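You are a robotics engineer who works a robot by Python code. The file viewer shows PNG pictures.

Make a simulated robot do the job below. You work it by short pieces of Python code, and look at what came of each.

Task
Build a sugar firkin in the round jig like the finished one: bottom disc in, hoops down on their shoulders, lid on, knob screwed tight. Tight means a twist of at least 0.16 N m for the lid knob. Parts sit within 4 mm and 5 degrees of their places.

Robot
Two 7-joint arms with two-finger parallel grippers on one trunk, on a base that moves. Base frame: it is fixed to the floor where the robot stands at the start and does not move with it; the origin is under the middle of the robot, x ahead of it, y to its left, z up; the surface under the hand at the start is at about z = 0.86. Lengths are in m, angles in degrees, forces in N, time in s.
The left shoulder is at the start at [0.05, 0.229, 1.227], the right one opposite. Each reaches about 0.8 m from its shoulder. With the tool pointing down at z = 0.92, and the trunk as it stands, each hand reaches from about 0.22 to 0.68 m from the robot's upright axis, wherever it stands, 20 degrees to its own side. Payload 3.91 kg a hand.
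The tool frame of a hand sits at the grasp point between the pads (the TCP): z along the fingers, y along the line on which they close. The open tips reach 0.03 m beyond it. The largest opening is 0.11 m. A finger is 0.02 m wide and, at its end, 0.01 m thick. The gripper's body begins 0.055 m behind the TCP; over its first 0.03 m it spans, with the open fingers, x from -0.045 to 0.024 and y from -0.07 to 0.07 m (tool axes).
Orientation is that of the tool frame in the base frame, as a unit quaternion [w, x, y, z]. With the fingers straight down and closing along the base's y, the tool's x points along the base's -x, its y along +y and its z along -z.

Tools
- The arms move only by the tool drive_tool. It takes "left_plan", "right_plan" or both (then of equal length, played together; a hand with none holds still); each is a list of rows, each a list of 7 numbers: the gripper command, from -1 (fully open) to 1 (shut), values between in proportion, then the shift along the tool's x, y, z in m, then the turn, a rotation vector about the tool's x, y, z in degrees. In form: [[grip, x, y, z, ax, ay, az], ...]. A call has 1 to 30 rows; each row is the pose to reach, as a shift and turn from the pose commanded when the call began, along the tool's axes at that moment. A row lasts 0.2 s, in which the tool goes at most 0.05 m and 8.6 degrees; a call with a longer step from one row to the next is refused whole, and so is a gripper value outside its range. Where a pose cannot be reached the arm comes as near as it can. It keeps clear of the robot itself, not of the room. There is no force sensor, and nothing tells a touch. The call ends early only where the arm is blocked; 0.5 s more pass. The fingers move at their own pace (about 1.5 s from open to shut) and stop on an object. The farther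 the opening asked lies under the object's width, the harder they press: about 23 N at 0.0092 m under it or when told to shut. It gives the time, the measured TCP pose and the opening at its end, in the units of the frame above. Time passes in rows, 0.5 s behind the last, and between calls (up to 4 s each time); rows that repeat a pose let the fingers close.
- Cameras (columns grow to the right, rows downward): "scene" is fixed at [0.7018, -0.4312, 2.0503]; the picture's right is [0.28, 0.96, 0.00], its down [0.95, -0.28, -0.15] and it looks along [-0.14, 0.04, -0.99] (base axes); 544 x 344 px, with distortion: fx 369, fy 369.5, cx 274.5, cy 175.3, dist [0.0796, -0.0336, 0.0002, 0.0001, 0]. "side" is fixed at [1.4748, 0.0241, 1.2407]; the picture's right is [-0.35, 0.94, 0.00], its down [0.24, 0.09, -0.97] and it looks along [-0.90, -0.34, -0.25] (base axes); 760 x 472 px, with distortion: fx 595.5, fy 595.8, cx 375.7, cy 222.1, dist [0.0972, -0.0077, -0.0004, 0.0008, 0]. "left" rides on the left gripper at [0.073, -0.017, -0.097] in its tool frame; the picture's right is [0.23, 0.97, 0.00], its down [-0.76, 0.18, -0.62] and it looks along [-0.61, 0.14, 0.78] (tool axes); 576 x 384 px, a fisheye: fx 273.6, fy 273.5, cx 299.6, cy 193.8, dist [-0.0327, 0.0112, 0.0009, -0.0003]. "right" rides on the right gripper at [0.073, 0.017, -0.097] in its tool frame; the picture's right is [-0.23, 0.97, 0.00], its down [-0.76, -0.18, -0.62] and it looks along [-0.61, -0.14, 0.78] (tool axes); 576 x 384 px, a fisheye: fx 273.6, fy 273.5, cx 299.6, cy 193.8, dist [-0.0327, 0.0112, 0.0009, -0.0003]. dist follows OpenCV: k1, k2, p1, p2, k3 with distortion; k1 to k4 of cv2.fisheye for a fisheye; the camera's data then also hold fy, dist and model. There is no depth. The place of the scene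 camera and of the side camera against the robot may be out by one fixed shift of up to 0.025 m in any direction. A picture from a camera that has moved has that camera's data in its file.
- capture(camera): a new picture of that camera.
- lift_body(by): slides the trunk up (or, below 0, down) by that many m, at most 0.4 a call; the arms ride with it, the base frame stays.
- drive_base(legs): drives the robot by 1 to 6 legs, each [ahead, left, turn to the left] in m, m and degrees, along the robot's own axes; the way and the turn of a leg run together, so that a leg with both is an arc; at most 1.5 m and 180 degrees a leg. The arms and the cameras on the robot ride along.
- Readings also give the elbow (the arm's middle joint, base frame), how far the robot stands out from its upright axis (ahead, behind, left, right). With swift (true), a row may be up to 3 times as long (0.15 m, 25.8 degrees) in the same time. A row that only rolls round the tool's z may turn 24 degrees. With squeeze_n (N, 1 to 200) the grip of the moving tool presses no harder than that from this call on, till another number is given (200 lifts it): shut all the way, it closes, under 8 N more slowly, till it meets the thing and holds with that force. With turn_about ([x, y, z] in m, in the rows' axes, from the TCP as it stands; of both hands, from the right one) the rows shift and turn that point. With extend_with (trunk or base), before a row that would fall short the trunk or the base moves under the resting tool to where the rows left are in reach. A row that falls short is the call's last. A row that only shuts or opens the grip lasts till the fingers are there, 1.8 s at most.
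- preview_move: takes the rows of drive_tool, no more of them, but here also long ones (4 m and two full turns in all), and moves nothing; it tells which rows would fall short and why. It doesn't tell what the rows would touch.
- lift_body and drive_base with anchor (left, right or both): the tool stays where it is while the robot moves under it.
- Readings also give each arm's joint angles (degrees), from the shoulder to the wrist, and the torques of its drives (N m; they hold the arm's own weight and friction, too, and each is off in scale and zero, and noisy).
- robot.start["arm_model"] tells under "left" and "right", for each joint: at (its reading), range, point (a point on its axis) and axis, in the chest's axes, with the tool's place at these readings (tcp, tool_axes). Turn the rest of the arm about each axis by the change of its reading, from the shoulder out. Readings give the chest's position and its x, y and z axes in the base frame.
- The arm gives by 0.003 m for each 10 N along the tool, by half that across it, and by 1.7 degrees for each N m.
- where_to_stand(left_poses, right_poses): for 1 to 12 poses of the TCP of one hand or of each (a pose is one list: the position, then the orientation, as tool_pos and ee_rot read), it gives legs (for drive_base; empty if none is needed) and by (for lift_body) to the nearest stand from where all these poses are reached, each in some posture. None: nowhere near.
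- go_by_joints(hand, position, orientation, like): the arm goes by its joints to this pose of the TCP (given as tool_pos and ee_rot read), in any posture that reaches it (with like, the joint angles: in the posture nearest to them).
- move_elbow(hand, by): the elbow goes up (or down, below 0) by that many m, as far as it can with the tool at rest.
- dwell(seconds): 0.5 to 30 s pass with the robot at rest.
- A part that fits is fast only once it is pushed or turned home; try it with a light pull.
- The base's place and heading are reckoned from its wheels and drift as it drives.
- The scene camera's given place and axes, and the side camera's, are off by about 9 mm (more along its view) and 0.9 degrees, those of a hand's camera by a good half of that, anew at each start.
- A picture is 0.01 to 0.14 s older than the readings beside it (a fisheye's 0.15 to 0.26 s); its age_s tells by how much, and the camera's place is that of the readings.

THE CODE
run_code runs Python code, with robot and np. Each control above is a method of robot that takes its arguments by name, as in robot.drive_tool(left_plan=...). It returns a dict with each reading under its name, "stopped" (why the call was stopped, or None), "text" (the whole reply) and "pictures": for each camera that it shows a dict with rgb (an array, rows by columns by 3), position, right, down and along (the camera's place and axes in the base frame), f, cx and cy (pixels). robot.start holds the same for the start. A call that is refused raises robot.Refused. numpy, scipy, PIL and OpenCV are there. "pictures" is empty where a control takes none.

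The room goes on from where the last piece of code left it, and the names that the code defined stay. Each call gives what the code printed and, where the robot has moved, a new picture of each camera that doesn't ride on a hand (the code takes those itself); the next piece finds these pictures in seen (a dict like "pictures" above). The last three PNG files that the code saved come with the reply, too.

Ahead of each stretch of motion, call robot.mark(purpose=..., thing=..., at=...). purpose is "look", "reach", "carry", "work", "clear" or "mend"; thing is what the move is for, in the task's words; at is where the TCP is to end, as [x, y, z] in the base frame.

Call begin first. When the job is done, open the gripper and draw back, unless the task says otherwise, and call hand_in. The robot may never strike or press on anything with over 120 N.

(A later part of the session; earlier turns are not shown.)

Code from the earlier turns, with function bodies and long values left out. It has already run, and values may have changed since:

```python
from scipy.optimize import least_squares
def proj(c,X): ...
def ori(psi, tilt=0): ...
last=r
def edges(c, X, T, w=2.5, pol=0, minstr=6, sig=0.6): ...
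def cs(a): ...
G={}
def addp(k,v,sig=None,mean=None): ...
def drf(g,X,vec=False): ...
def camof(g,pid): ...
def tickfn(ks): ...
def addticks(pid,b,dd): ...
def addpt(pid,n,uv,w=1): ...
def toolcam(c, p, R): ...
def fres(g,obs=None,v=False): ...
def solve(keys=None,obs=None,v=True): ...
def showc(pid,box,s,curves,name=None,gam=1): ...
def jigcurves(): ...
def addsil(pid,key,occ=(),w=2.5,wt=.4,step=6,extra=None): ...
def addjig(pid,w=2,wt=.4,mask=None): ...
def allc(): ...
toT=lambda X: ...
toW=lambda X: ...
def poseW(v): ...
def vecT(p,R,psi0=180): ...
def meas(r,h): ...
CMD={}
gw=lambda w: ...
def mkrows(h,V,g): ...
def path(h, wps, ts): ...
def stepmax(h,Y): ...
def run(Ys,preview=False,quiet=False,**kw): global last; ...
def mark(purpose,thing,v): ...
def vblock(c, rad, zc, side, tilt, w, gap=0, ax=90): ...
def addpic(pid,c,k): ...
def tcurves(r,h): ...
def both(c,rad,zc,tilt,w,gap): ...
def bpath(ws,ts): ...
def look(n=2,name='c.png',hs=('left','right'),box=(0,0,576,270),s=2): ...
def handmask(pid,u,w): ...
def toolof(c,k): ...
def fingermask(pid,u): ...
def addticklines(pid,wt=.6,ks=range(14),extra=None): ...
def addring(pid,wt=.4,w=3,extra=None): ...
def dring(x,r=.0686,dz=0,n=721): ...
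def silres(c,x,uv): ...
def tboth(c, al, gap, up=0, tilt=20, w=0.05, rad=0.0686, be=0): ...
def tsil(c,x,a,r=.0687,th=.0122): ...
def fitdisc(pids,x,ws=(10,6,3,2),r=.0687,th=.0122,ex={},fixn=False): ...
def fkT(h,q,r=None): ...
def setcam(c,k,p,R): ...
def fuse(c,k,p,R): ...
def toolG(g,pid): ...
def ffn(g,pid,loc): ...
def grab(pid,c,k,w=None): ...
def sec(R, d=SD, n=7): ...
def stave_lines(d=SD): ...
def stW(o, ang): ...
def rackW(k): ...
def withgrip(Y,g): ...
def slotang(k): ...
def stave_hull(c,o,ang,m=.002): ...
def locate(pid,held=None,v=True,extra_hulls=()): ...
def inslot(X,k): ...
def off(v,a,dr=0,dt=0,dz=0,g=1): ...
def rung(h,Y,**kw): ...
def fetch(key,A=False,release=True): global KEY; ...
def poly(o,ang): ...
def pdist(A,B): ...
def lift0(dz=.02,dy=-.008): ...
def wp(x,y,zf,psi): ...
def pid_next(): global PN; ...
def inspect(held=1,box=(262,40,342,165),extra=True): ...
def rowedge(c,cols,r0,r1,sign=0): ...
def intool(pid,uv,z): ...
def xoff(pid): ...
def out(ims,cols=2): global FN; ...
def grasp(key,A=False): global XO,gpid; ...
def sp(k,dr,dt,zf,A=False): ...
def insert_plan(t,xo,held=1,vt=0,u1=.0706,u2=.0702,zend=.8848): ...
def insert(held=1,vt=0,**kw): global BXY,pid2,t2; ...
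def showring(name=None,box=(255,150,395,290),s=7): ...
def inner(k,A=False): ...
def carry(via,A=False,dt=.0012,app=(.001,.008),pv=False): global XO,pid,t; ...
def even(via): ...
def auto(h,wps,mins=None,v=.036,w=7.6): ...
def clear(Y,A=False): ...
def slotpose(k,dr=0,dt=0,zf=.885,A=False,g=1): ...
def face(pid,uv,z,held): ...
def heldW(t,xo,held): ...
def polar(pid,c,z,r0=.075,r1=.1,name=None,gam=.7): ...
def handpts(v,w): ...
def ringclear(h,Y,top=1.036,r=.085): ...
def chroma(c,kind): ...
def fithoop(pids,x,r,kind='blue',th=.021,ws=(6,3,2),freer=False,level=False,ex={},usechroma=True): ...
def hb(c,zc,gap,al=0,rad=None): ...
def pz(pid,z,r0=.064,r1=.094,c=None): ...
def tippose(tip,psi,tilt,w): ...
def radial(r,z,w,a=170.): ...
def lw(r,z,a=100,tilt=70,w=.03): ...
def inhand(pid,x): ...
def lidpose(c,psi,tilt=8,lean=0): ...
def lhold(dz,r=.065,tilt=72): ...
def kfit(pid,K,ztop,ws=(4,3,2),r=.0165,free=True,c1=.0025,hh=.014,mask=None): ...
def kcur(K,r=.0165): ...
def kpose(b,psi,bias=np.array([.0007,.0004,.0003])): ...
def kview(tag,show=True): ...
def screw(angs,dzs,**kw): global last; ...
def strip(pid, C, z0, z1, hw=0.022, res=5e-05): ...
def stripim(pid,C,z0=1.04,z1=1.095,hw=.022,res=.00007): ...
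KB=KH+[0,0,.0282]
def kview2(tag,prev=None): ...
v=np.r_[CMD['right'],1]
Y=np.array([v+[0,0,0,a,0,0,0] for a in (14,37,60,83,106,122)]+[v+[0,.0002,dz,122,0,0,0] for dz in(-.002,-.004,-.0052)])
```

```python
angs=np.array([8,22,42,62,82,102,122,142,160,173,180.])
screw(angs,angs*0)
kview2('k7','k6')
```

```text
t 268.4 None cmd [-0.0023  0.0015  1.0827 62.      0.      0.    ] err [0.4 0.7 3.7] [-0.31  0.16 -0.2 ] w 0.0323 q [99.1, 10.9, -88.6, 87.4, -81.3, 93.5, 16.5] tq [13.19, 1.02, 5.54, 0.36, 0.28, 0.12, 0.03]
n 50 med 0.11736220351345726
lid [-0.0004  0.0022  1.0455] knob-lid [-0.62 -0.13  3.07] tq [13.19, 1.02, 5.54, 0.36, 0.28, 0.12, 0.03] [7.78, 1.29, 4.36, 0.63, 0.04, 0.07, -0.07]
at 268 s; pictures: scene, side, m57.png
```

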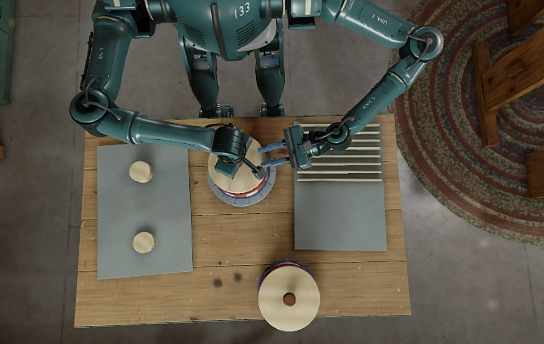

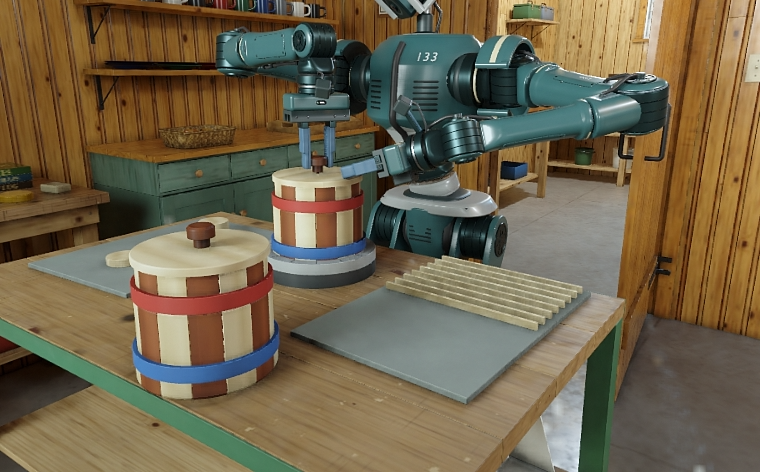

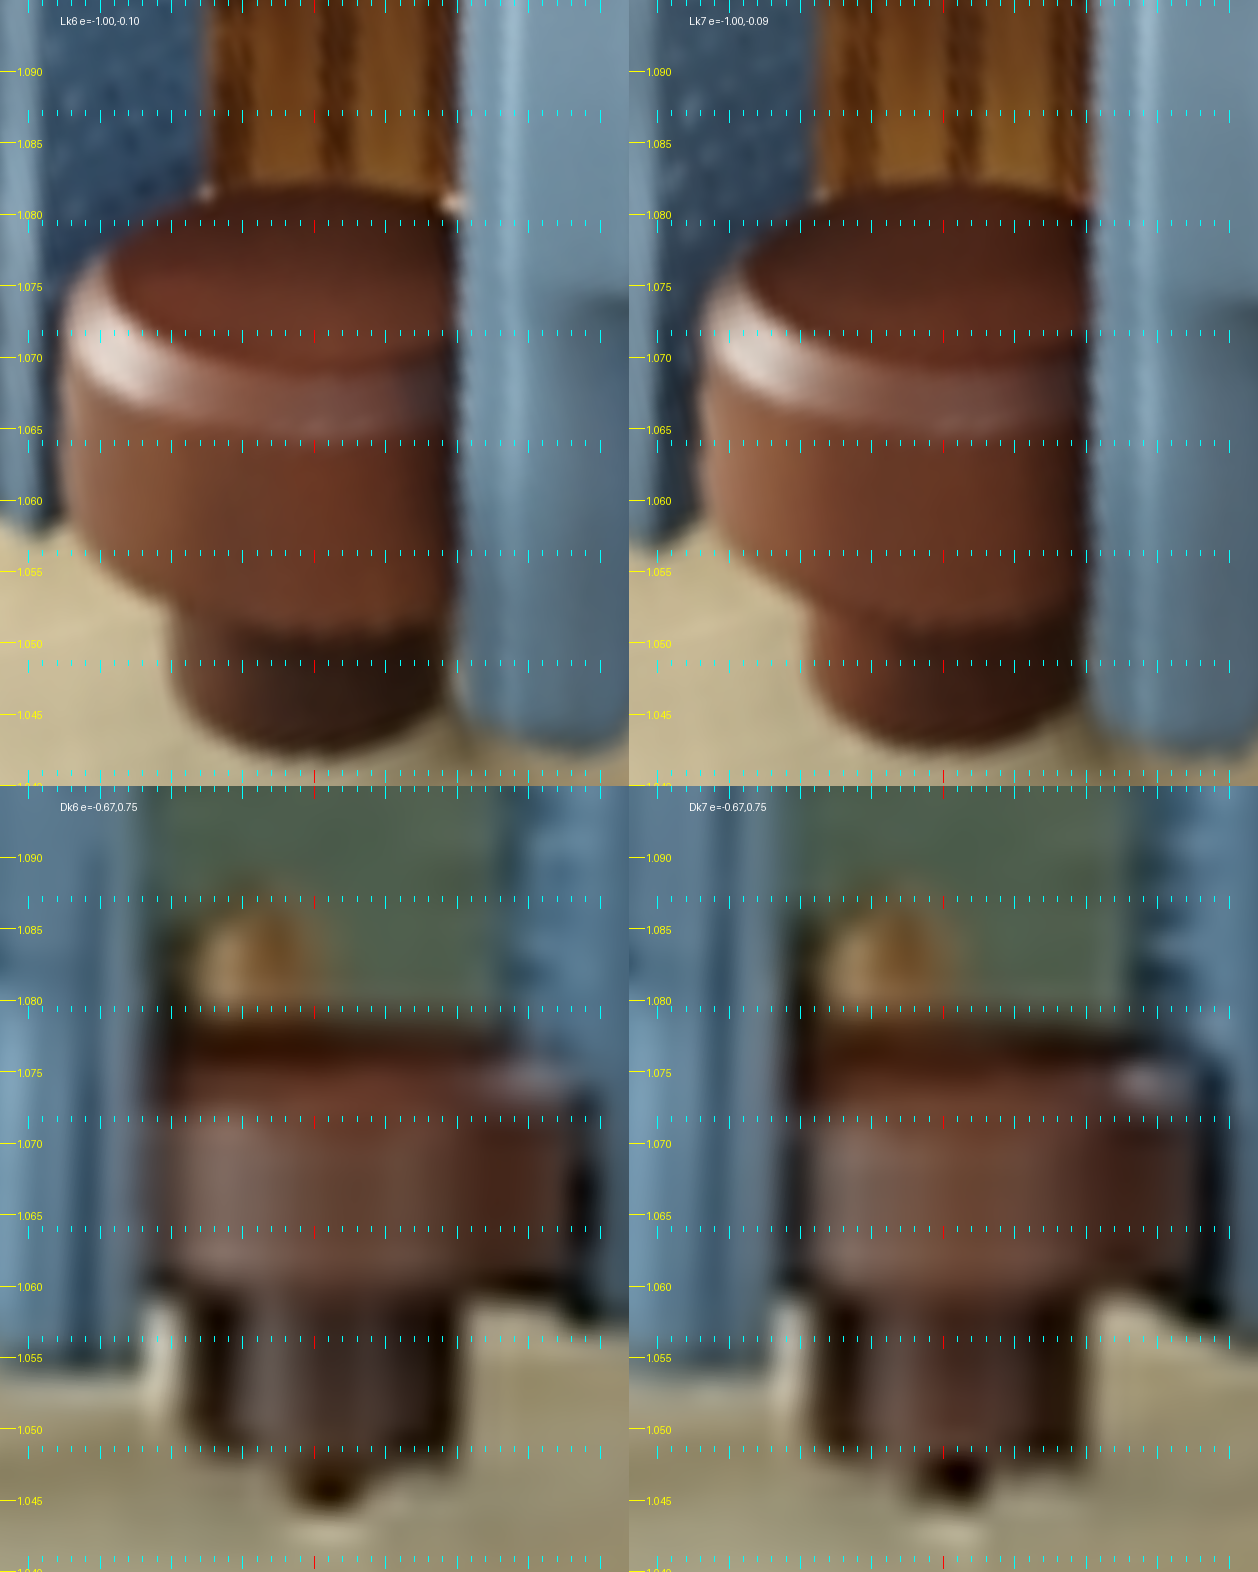

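```python
angs=np.array([8,22,42,62,82,102,122,138,148.])
screw(angs,angs*0)
kview2('k8','k7')
```

```text
t 270.8 None cmd [ -0.0023   0.0015   1.0827 -86.       0.       0.    ] err [1.1 1.1 1.7] [-0.04  0.23  0.1 ] w 0.0323 q [105.0, 10.6, -96.5, 87.4, -75.2, 87.4, 163.3] tq [13.45, -0.6, 6.59, -0.77, 0.32, -0.25, 0.05]
n 67 med 0.14673723308598544
lid [-0.0013  0.002   1.0448] knob-lid [-0.19 -0.1   2.79] tq [13.45, -0.6, 6.59, -0.77, 0.32, -0.25, 0.05] [7.98, 1.48, 4.45, 0.71, 0.05, 0.09, -0.07]
at 271 s; pictures: scene, side, m58.png
```

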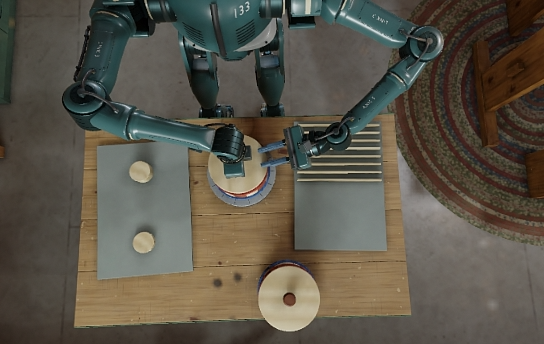

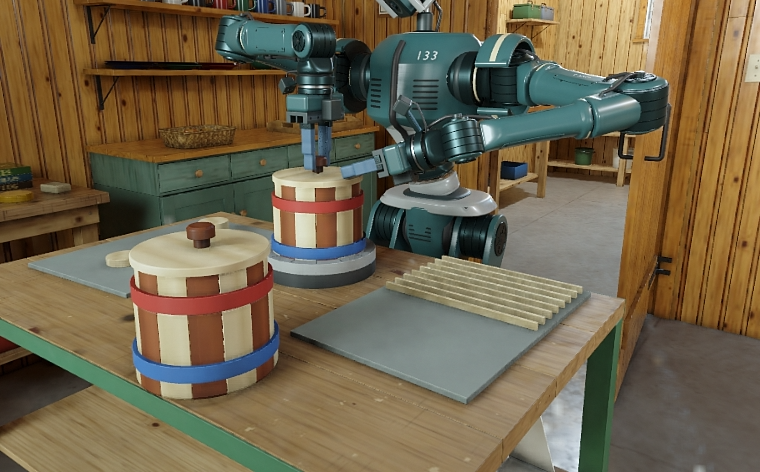

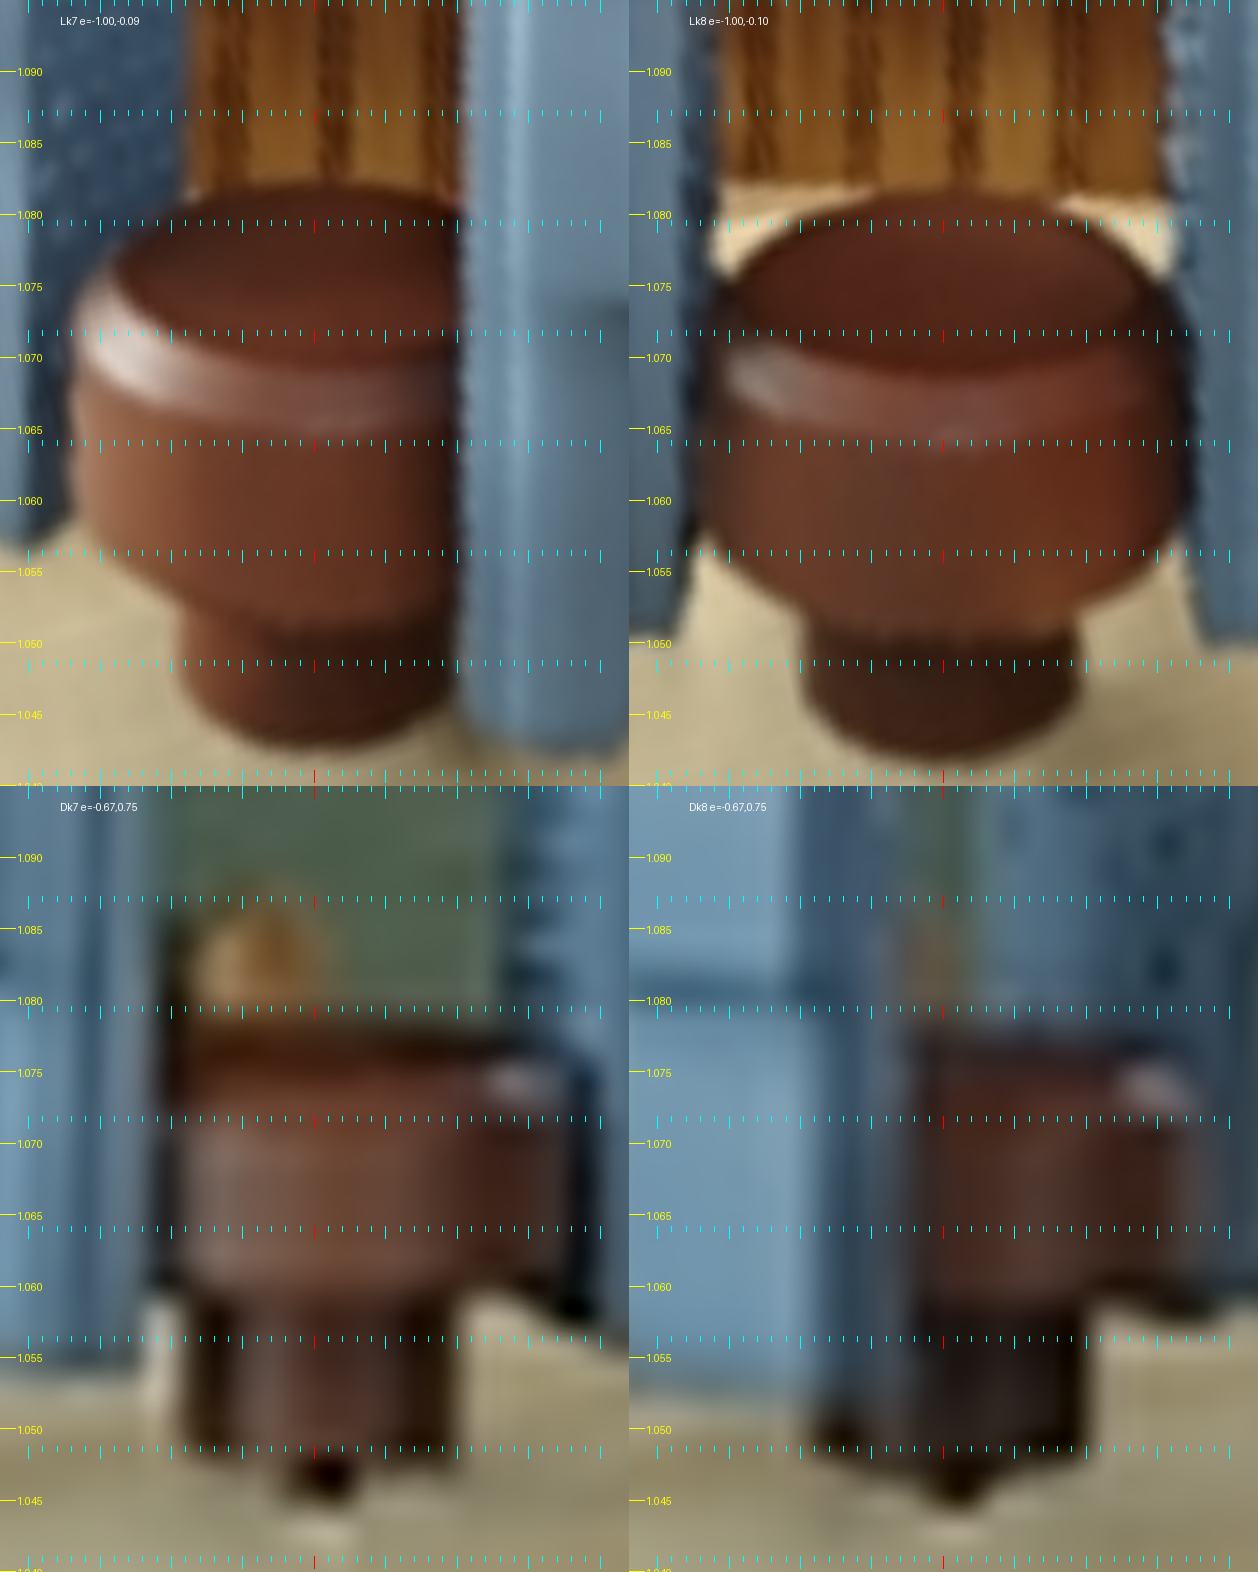

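```python
def regrip(back,turn,press=.003,**kw):
    global last
    g=gw(.046);n=int(np.ceil(back/23.6))+1
    bs=np.r_[12,np.linspace(12,back-8,n-1)[1:],back] if back>60 else np.linspace(0,back,n)[1:]
    rows=[[g,0,0,0,0,0,0]]+[[g,0,0,0,0,0,-float(b)] for b in bs]+[[1.,0,0,0,0,0,-float(back)]]
    rows+=[[1.,0,0,press/2,0,0,-back+3.],[1.,0,0,press,0,0,-back+11.]]
    m=int(np.ceil((turn-19)/20));rows+=[[1.,0,0,press,0,0,float(-back+a)] for a in np.r_[np.linspace(11,turn-8,m+1)[1:],turn]]
    print(len(rows),np.round(np.diff([r[6] for r in rows]),1))
    r=robot.drive_tool(right_plan=rows,**kw);last=r
    v=CMD['right'].copy();v[3]+=back-turn;v[2]-=press;CMD['right']=v;e=meas(r,'right')-v
    print('t',r['time_s'],r['stopped'],'cmd',np.round(v,4),'err',np.round(e[:3]*1e3,1),np.round(e[3:],2),'w',r['right_width'],'q',r['right_joint angles'],'tq',r['right_joint torques'])
regrip(326,150)
KB=KB-[0,0,.002]
kview2('k9','k8')
```

```text
27 [-12.  -23.5 -23.5 -23.5 -23.5 -23.5 -23.5 -23.5 -23.5 -23.5 -23.5 -23.5 -23.5 -23.5  -8.    0.    3.    8.   18.7  18.7  18.7  18.7  18.7  18.7
  18.7   8. ]
t 277.7 None cmd [-0.0023  0.0015  1.0797 90.      0.      0.    ] err [1.2 1.3 3.6] [ 0.22 -0.23 -0.11] w 0.0323 q [97.9, 10.7, -87.2, 87.2, -82.5, 94.8, -11.6] tq [12.02, 0.02, 5.05, -0.53, -0.08, -0.2, 0.04]
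n 58 med 0.12493843898332366
lid [-0.001   0.003   1.0455] knob-lid [-0.56 -0.85  2.64] tq [12.02, 0.02, 5.05, -0.53, -0.08, -0.2, 0.04] [7.78, 1.28, 4.65, 0.68, 0.09, 0.08, -0.09]
at 278 s; pictures: scene, side, m59.png
```

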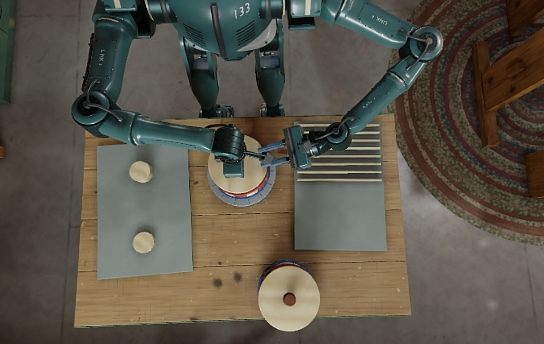

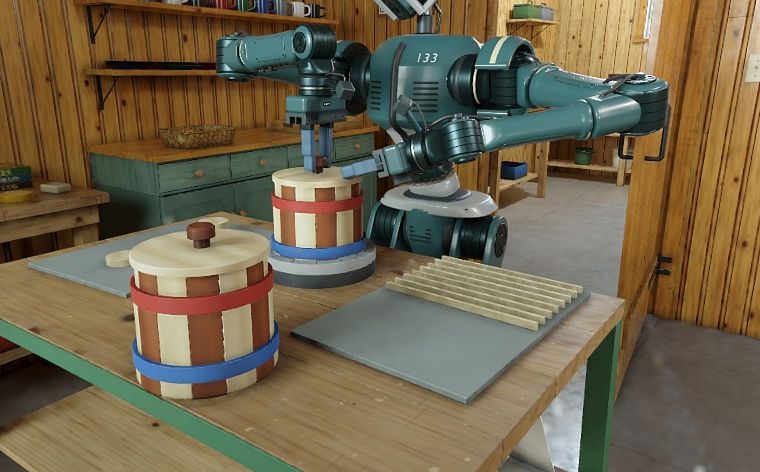

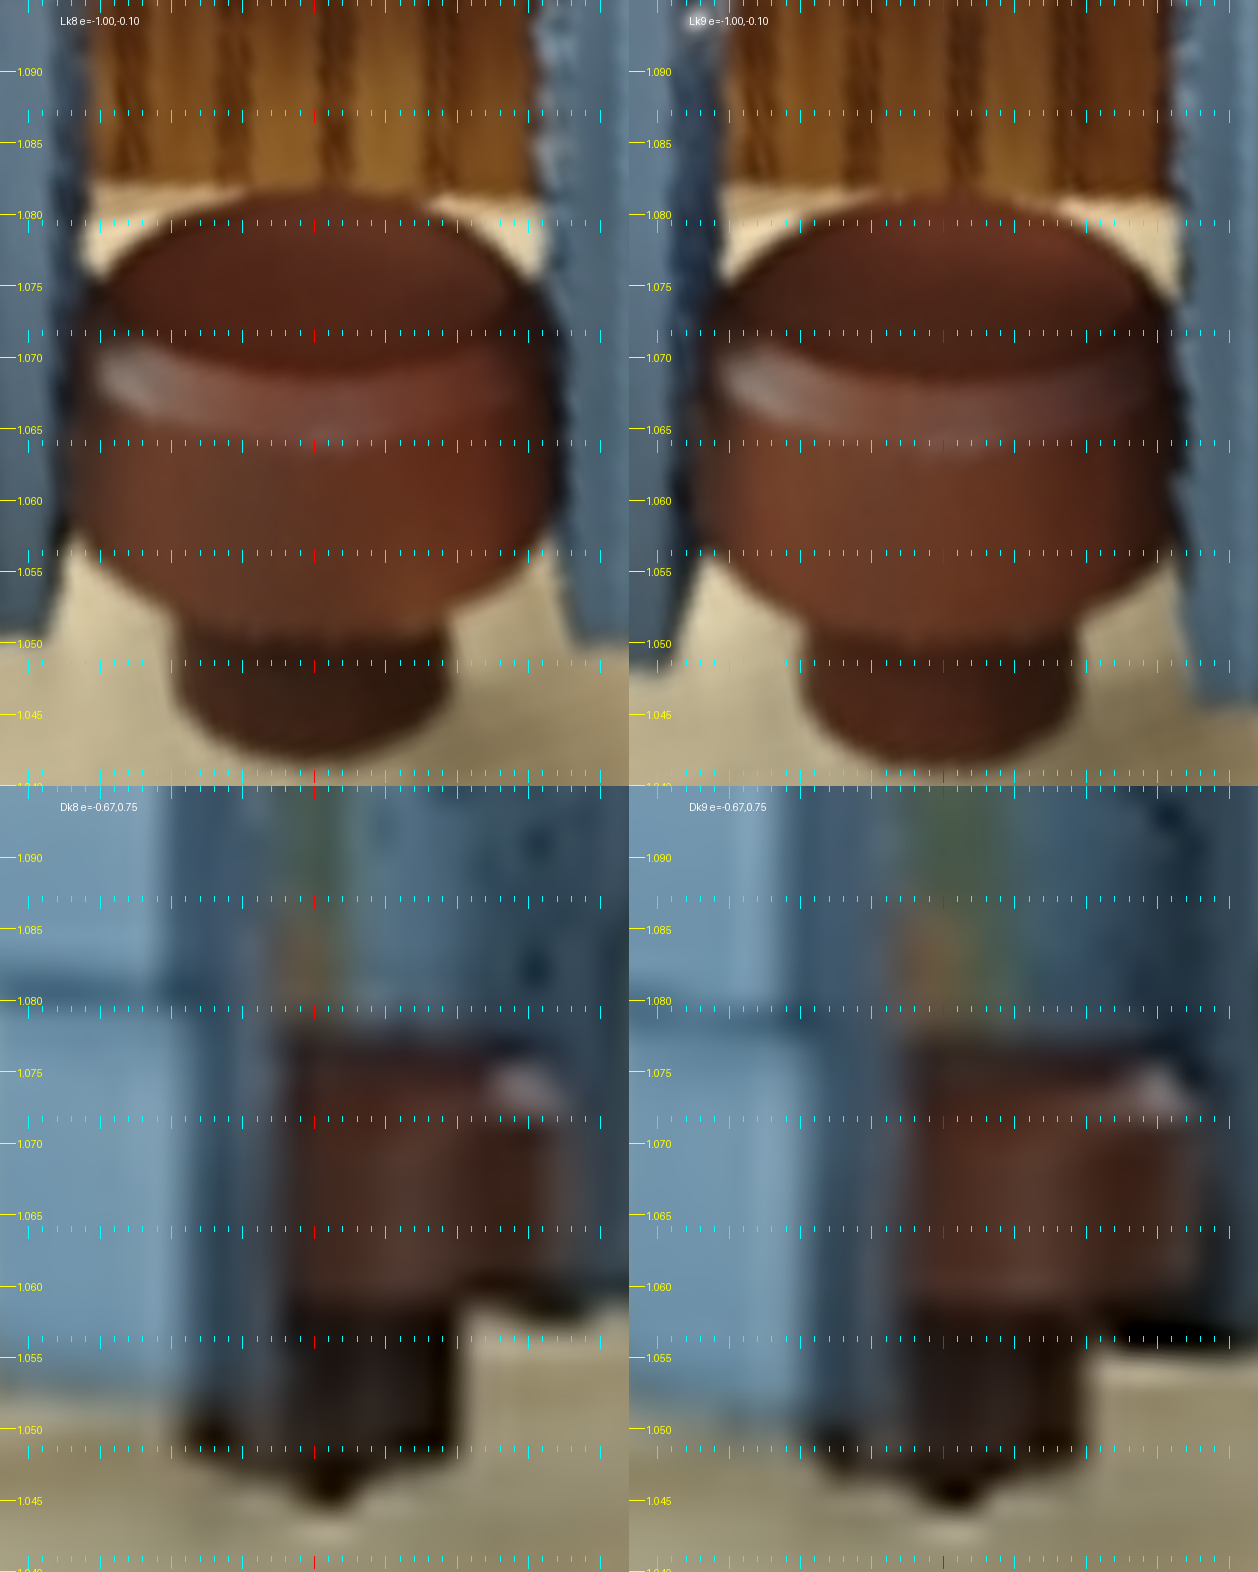

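```python
angs=np.array([9,28,51,74,97,120,143,165,176.])
screw(angs,angs*0)
def kgap(tag):
    pid='L'+tag;c=camof(G,pid)
    x=fitdisc([pid],np.r_[toW([-0.0008,0.002,1.0456]),0,0],r=.0821,th=.011,ws=(3,2),fixn=True)
    # put the lid fit at the known height along the view ray
    d=x[:3]-c['position'];L=c['position']+d*(1.0456-c['position'][2])/d[2]
    d[2]=0;a0=np.arctan2(-d[1],-d[0]);a=a0+np.radians(np.arange(-60,61,4.));rad=np.c_[np.cos(a),np.sin(a),0*a];T=np.c_[-np.sin(a),np.cos(a),0*a]
    y=np.array([0,.0015]);e=np.array([-np.sin(a0),np.cos(a0),0])
    for w in(3,2):
        ok,uv,n=edges(c,L+y[0]*e+.0097*rad+[0,0,y[1]],T,w,minstr=10)
        s=least_squares(lambda y:((proj(c,L+y[0]*e+.0097*rad[ok]+[0,0,y[1]])-uv[ok])*n[ok]).sum(1),y,loss='soft_l1',f_scale=.3,x_scale=.001);y=s.x
    print(tag,'lid',toT(L),'side %.2f gap %.2f'%tuple(y*1e3))
kview2('ka','k9')
for t in('k6','k7','k8','k9','ka'): kgap(t)
```

```text
t 279.9 None cmd [ -0.0023   0.0015   1.0797 -86.       0.       0.    ] err [1.4 1.1 3.1] [-0.04  0.    0.  ] w 0.0323 q [104.1, 10.8, -95.5, 87.5, -76.1, 87.9, 163.4] tq [12.88, 0.19, 6.14, 0.0, 0.31, -0.44, 0.03]
n 64 med 0.22030708132718235
lid [-0.0013  0.0015  1.045 ] knob-lid [-0.11  0.64  2.19] tq [12.88, 0.19, 6.14, 0.0, 0.31, -0.44, 0.03] [7.92, 1.62, 4.49, 0.73, 0.06, 0.07, -0.07]
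n 59 med 0.26573729086182374
k6 lid [-0.0008  0.0045  1.0456] side 0.00 gap 1.50
n 56 med 0.172234026434401
k7 lid [-0.0013  0.0031  1.0456] side 0.24 gap 4.26
n 62 med 0.25258818906453706
k8 lid [-0.0009  0.0036  1.0456] side 0.23 gap 3.86
n 63 med 0.2638598804543065
k9 lid [-0.0008  0.0036  1.0456] side 0.39 gap 3.33
n 62 med 0.20778969408734888
ka lid [-0.0012  0.0036  1.0456] side 0.32 gap 2.97
at 280 s; pictures: scene, side, m60.png
```

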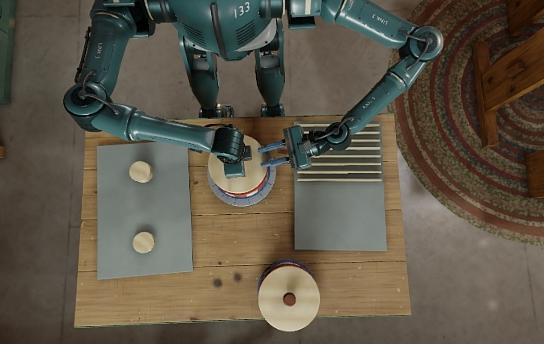

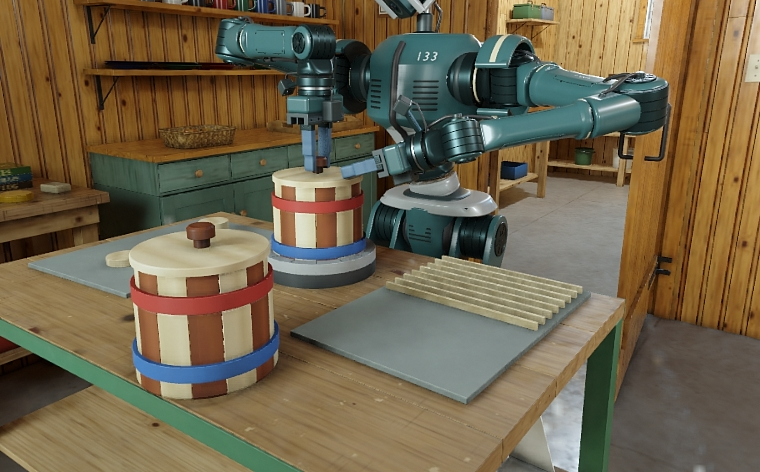

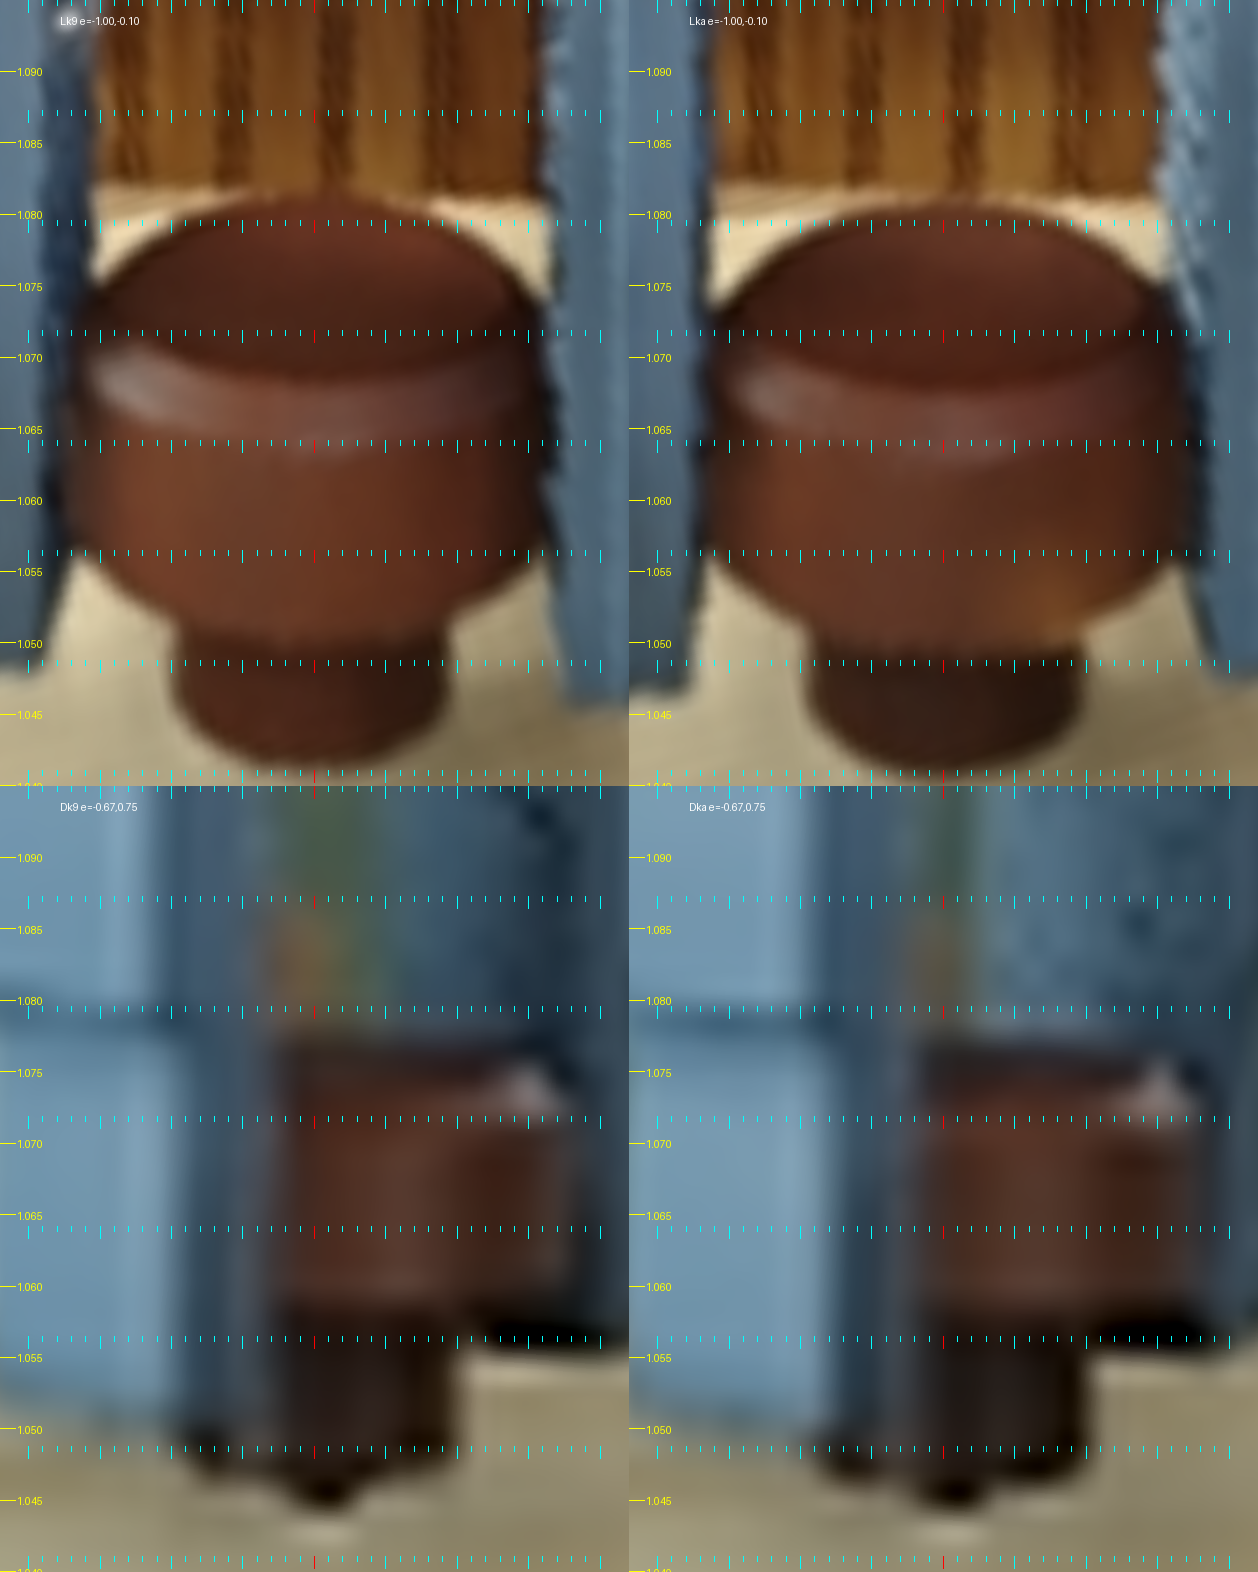

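```python
def stroke(back=326,turn=326,up=.002,down=.002,**kw):
    global last
    g=gw(.046);n=int(np.ceil(back/23.6));m=int(np.ceil(turn/23.6))
    rows=[[g,0,0,0,0,0,0]]+[[g,0,0,-up*i/n,0,0,-back*i/n] for i in range(1,n+1)]+[[1.,0,0,-up,0,0,-float(back)]]
    rows+=[[1.,0,0,-up+down*i/m,0,0,-back+turn*i/m] for i in range(1,m+1)]
    r=robot.drive_tool(right_plan=rows,**kw);last=r
    v=CMD['right'].copy();v[3]+=back-turn;v[2]+=up-down;CMD['right']=v;e=meas(r,'right')-v
    print('t',r['time_s'],r['stopped'],'cmd',np.round(v,4),'err',np.round(e[:3]*1e3,1),np.round(e[3:],2),'w',r['right_width'],'q',r['right_joint angles'],'tq',r['right_joint torques'])
try:
    stroke();kview2('kb','ka');kgap('kb');kgap('k5');kgap('k4')
except robot.Refused as ex: print(ex)
```

```text
t 287.4 None cmd [ -0.0023   0.0015   1.0797 -86.       0.       0.    ] err [0.9 0.8 2.4] [-0.53 -0.07 -0.09] w 0.0323 q [104.2, 10.9, -95.0, 87.5, -75.9, 88.3, 163.8] tq [13.74, 0.63, 5.88, -1.09, -0.29, -0.05, 0.06]
n 67 med 0.21346518391288394
lid [-0.0018  0.0008  1.0456] knob-lid [-0.07  1.01  0.59] tq [13.74, 0.63, 5.88, -1.09, -0.29, -0.05, 0.06] [8.11, 1.44, 4.67, 0.78, 0.09, 0.08, -0.09]
n 65 med 0.2455325966777567
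kb lid [-0.0017  0.0035  1.0456] side 0.28 gap 2.08
n 58 med 0.14044981621993174
k5 lid [-0.0007  0.0024  1.0456] side 0.00 gap 1.50
n 56 med 0.19163347274908873
k4 lid [-0.0005  0.0021  1.0456] side 0.00 gap 1.50
at 287 s; pictures: scene, side, m61.png
```

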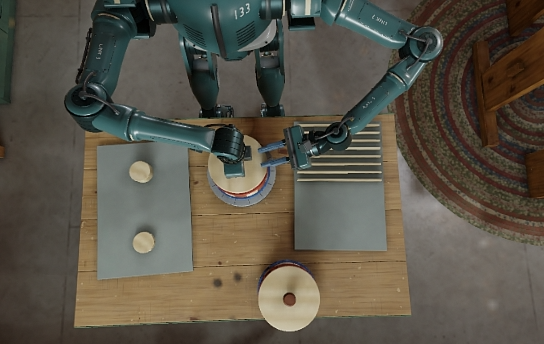

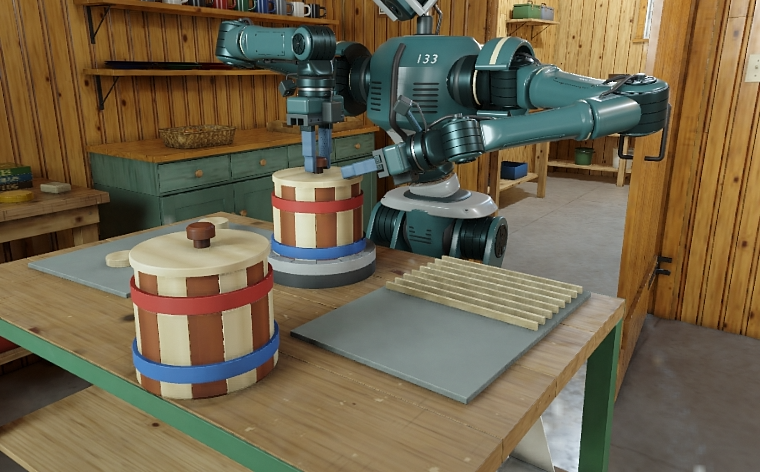

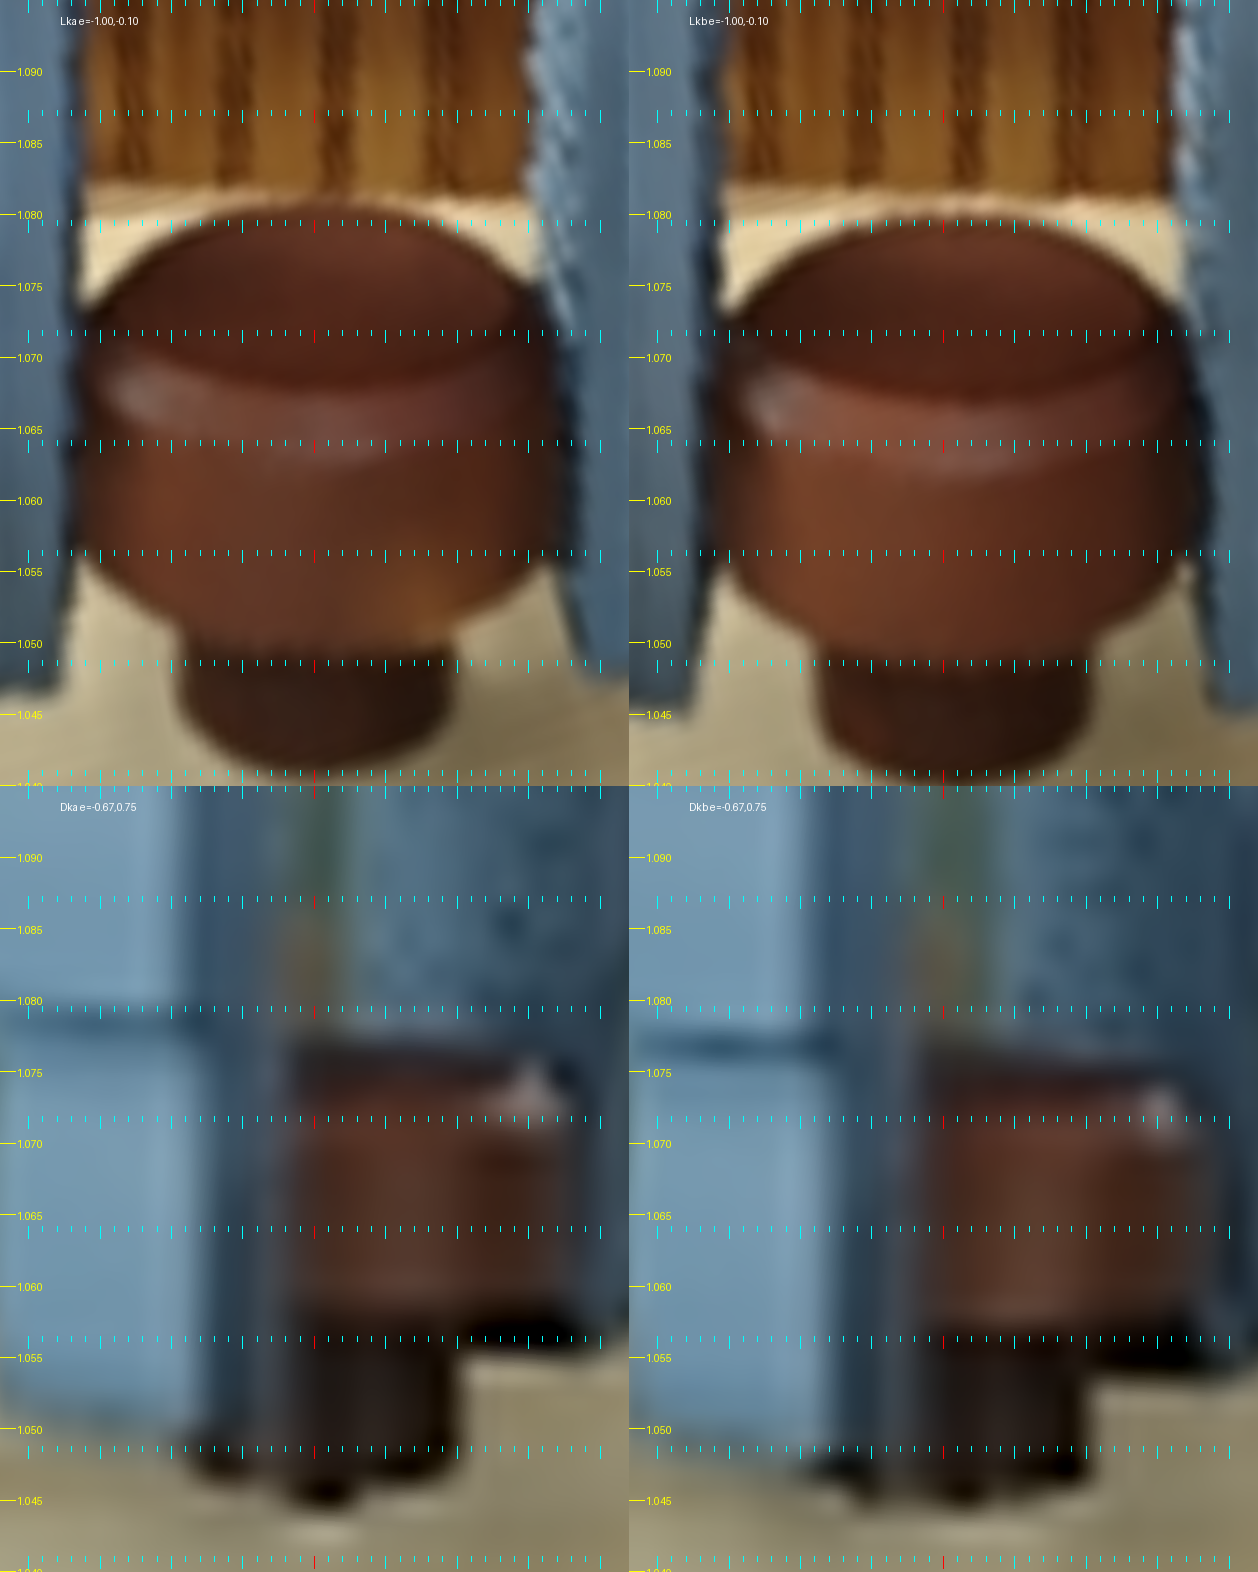

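```python
def stroke(back=326,turn=326,up=.0015,down=.0015,sh=(0,0),**kw):
    global last
    g=gw(.046);n=int(np.ceil(back/23.6));m=int(np.ceil(turn/23.6))
    s=ori(CMD['right'][3],0).T@np.r_[sh,0]
    rows=[[g,0,0,0,0,0,0]]+[[g,s[0]*i/n,s[1]*i/n,-up*i/n,0,0,-back*i/n] for i in range(1,n+1)]+[[1.,s[0],s[1],-up,0,0,-float(back)]]
    rows+=[[1.,s[0],s[1],-up+down*i/m,0,0,-back+turn*i/m] for i in range(1,m+1)]
    r=robot.drive_tool(right_plan=[[float(a) for a in q] for q in rows],**kw);last=r
    v=CMD['right'].copy();v[3]+=back-turn;v[2]+=up-down;v[:2]+=sh;CMD['right']=v;e=meas(r,'right')-v
    print('t',r['time_s'],r['stopped'],'cmd',np.round(v,4),'err',np.round(e[:3]*1e3,1),np.round(e[3:],2),'w',r['right_width'],'q',r['right_joint angles'],'tq',r['right_joint torques'])
_st=stripim
def stripim(pid,C,z0=1.034,z1=1.089,hw=.022,res=.00007): return _st(pid,C,z0,z1,hw,res)
stroke(sh=(.0009,-.0008),squeeze_n=10);kview2('kc','kb');kgap('kc')
```

```text
t 295.2 None cmd [ -0.0014   0.0007   1.0797 -86.       0.       0.    ] err [0.1 0.7 0.2] [-0.2  -0.16 -0.02] w 0.0326 q [104.0, 10.9, -94.3, 87.3, -76.2, 89.0, 163.5] tq [14.54, 1.6, 6.72, -0.73, -0.13, 0.13, 0.02]
n 65 med 0.22145820170834285
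lid [-0.0015  0.0009  1.0453] knob-lid [-0.18  1.23  0.01] tq [14.54, 1.6, 6.72, -0.73, -0.13, 0.13, 0.02] [8.1, 1.31, 4.59, 0.63, 0.09, 0.06, -0.08]
n 58 med 0.22424119968060618
kc lid [-0.0005  0.003   1.0456] side 0.32 gap 1.02
at 295 s; pictures: scene, side, m62.png
```

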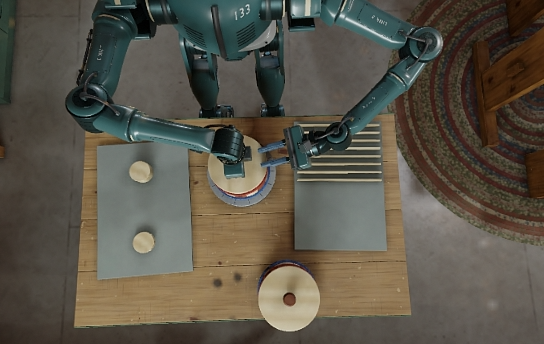

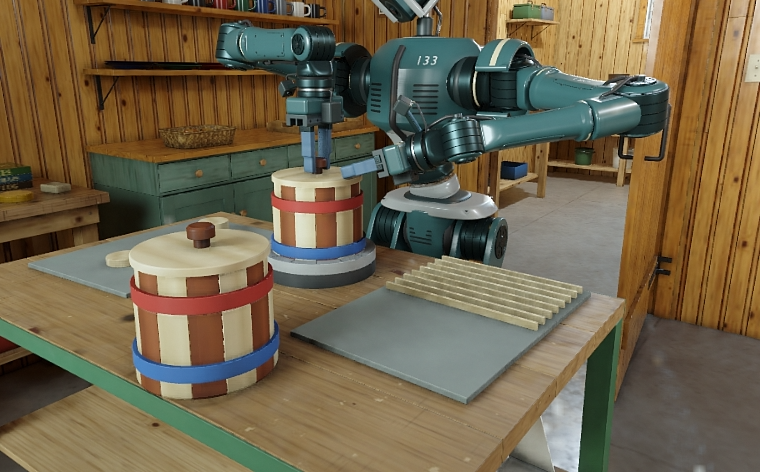

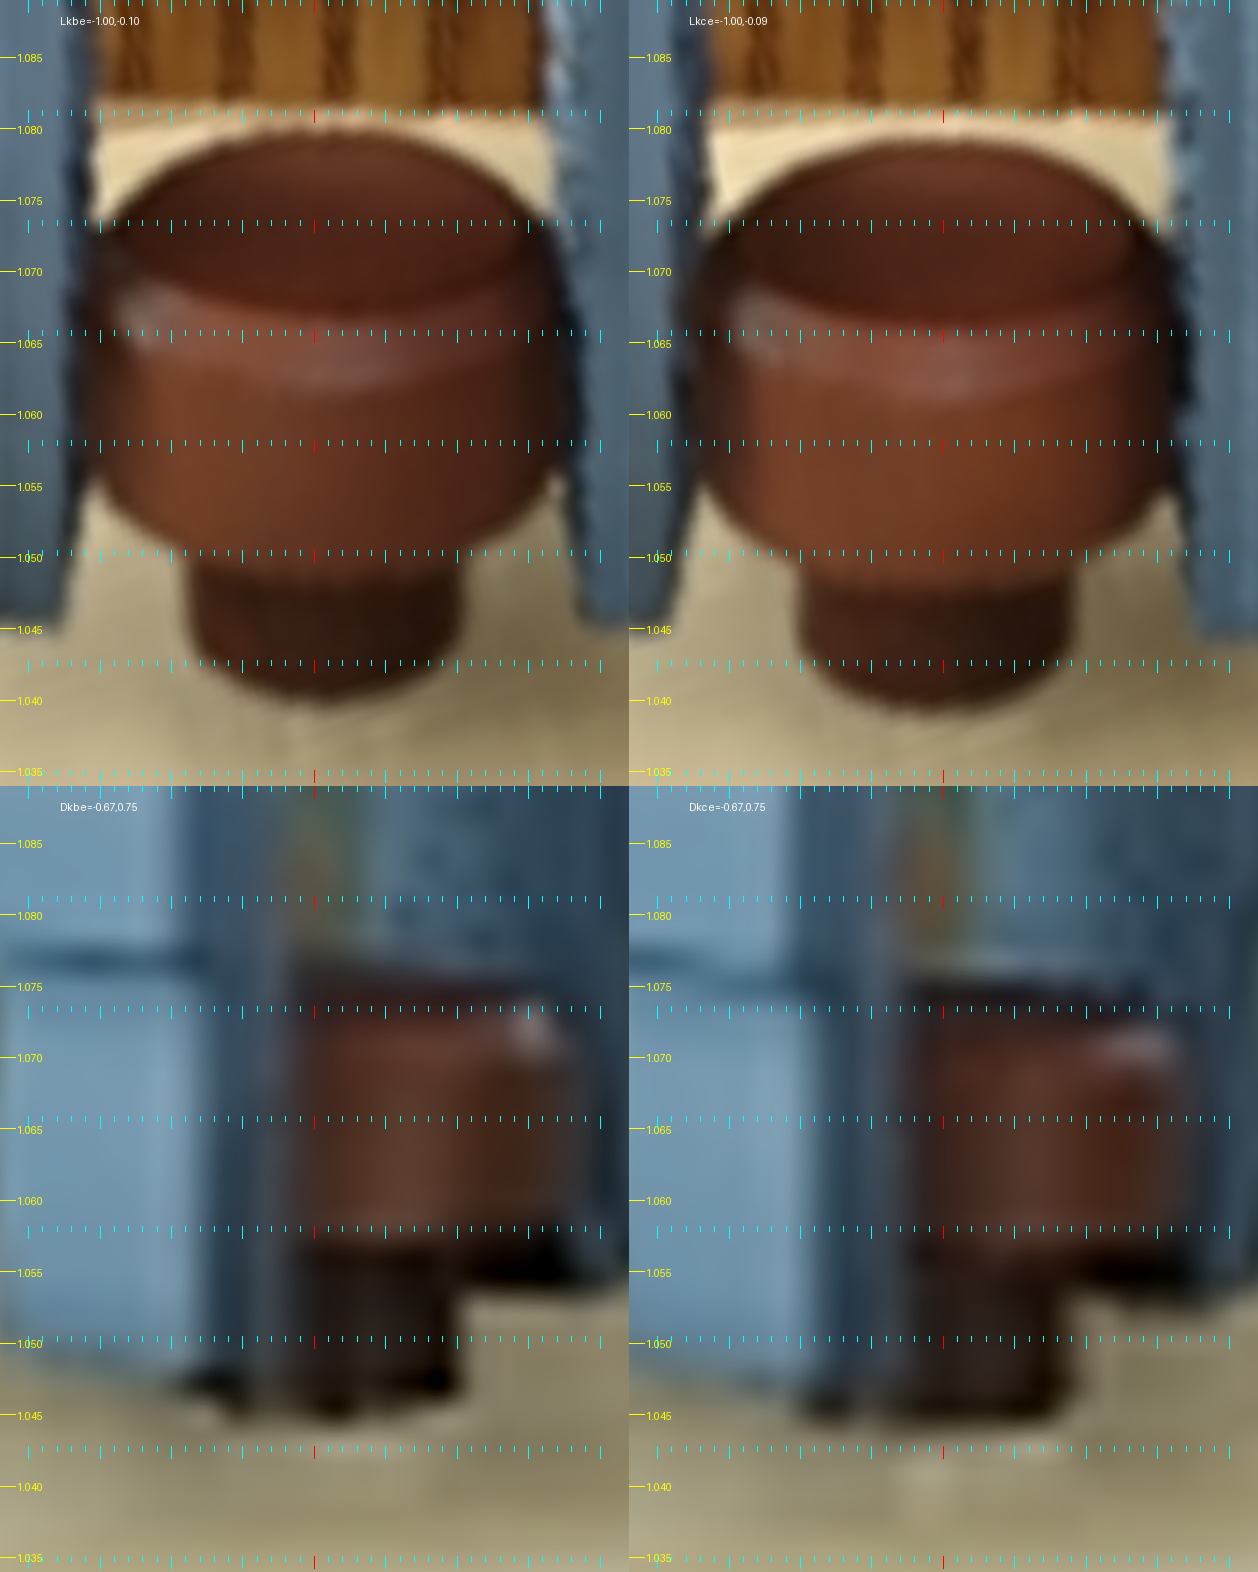

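```python
stroke(turn=160,up=.002,down=.002,sh=(0,-.0003));kview2('kd','kc');kgap('kd')
```

```text
t 301.7 None cmd [-0.0014  0.0004  1.0797 80.      0.      0.    ] err [ 1.1 -0.7  1.5] [0.01 0.16 0.03] w 0.033 q [97.7, 11.2, -86.5, 87.5, -82.6, 95.1, -1.7] tq [15.29, 0.5, 7.45, -1.09, -0.44, -0.08, 0.06]
n 46 med 0.12011623161452545
lid [0.0005 0.0024 1.0464] knob-lid [-0.94 -2.4  -0.17] tq [15.29, 0.5, 7.45, -1.09, -0.44, -0.08, 0.06] [7.57, 1.05, 4.53, 0.55, 0.07, 0.06, -0.1]
n 60 med 0.25905185575737055
kd lid [-0.0006  0.003   1.0456] side 0.30 gap 0.70
at 302 s; pictures: scene, side, m63.png
```

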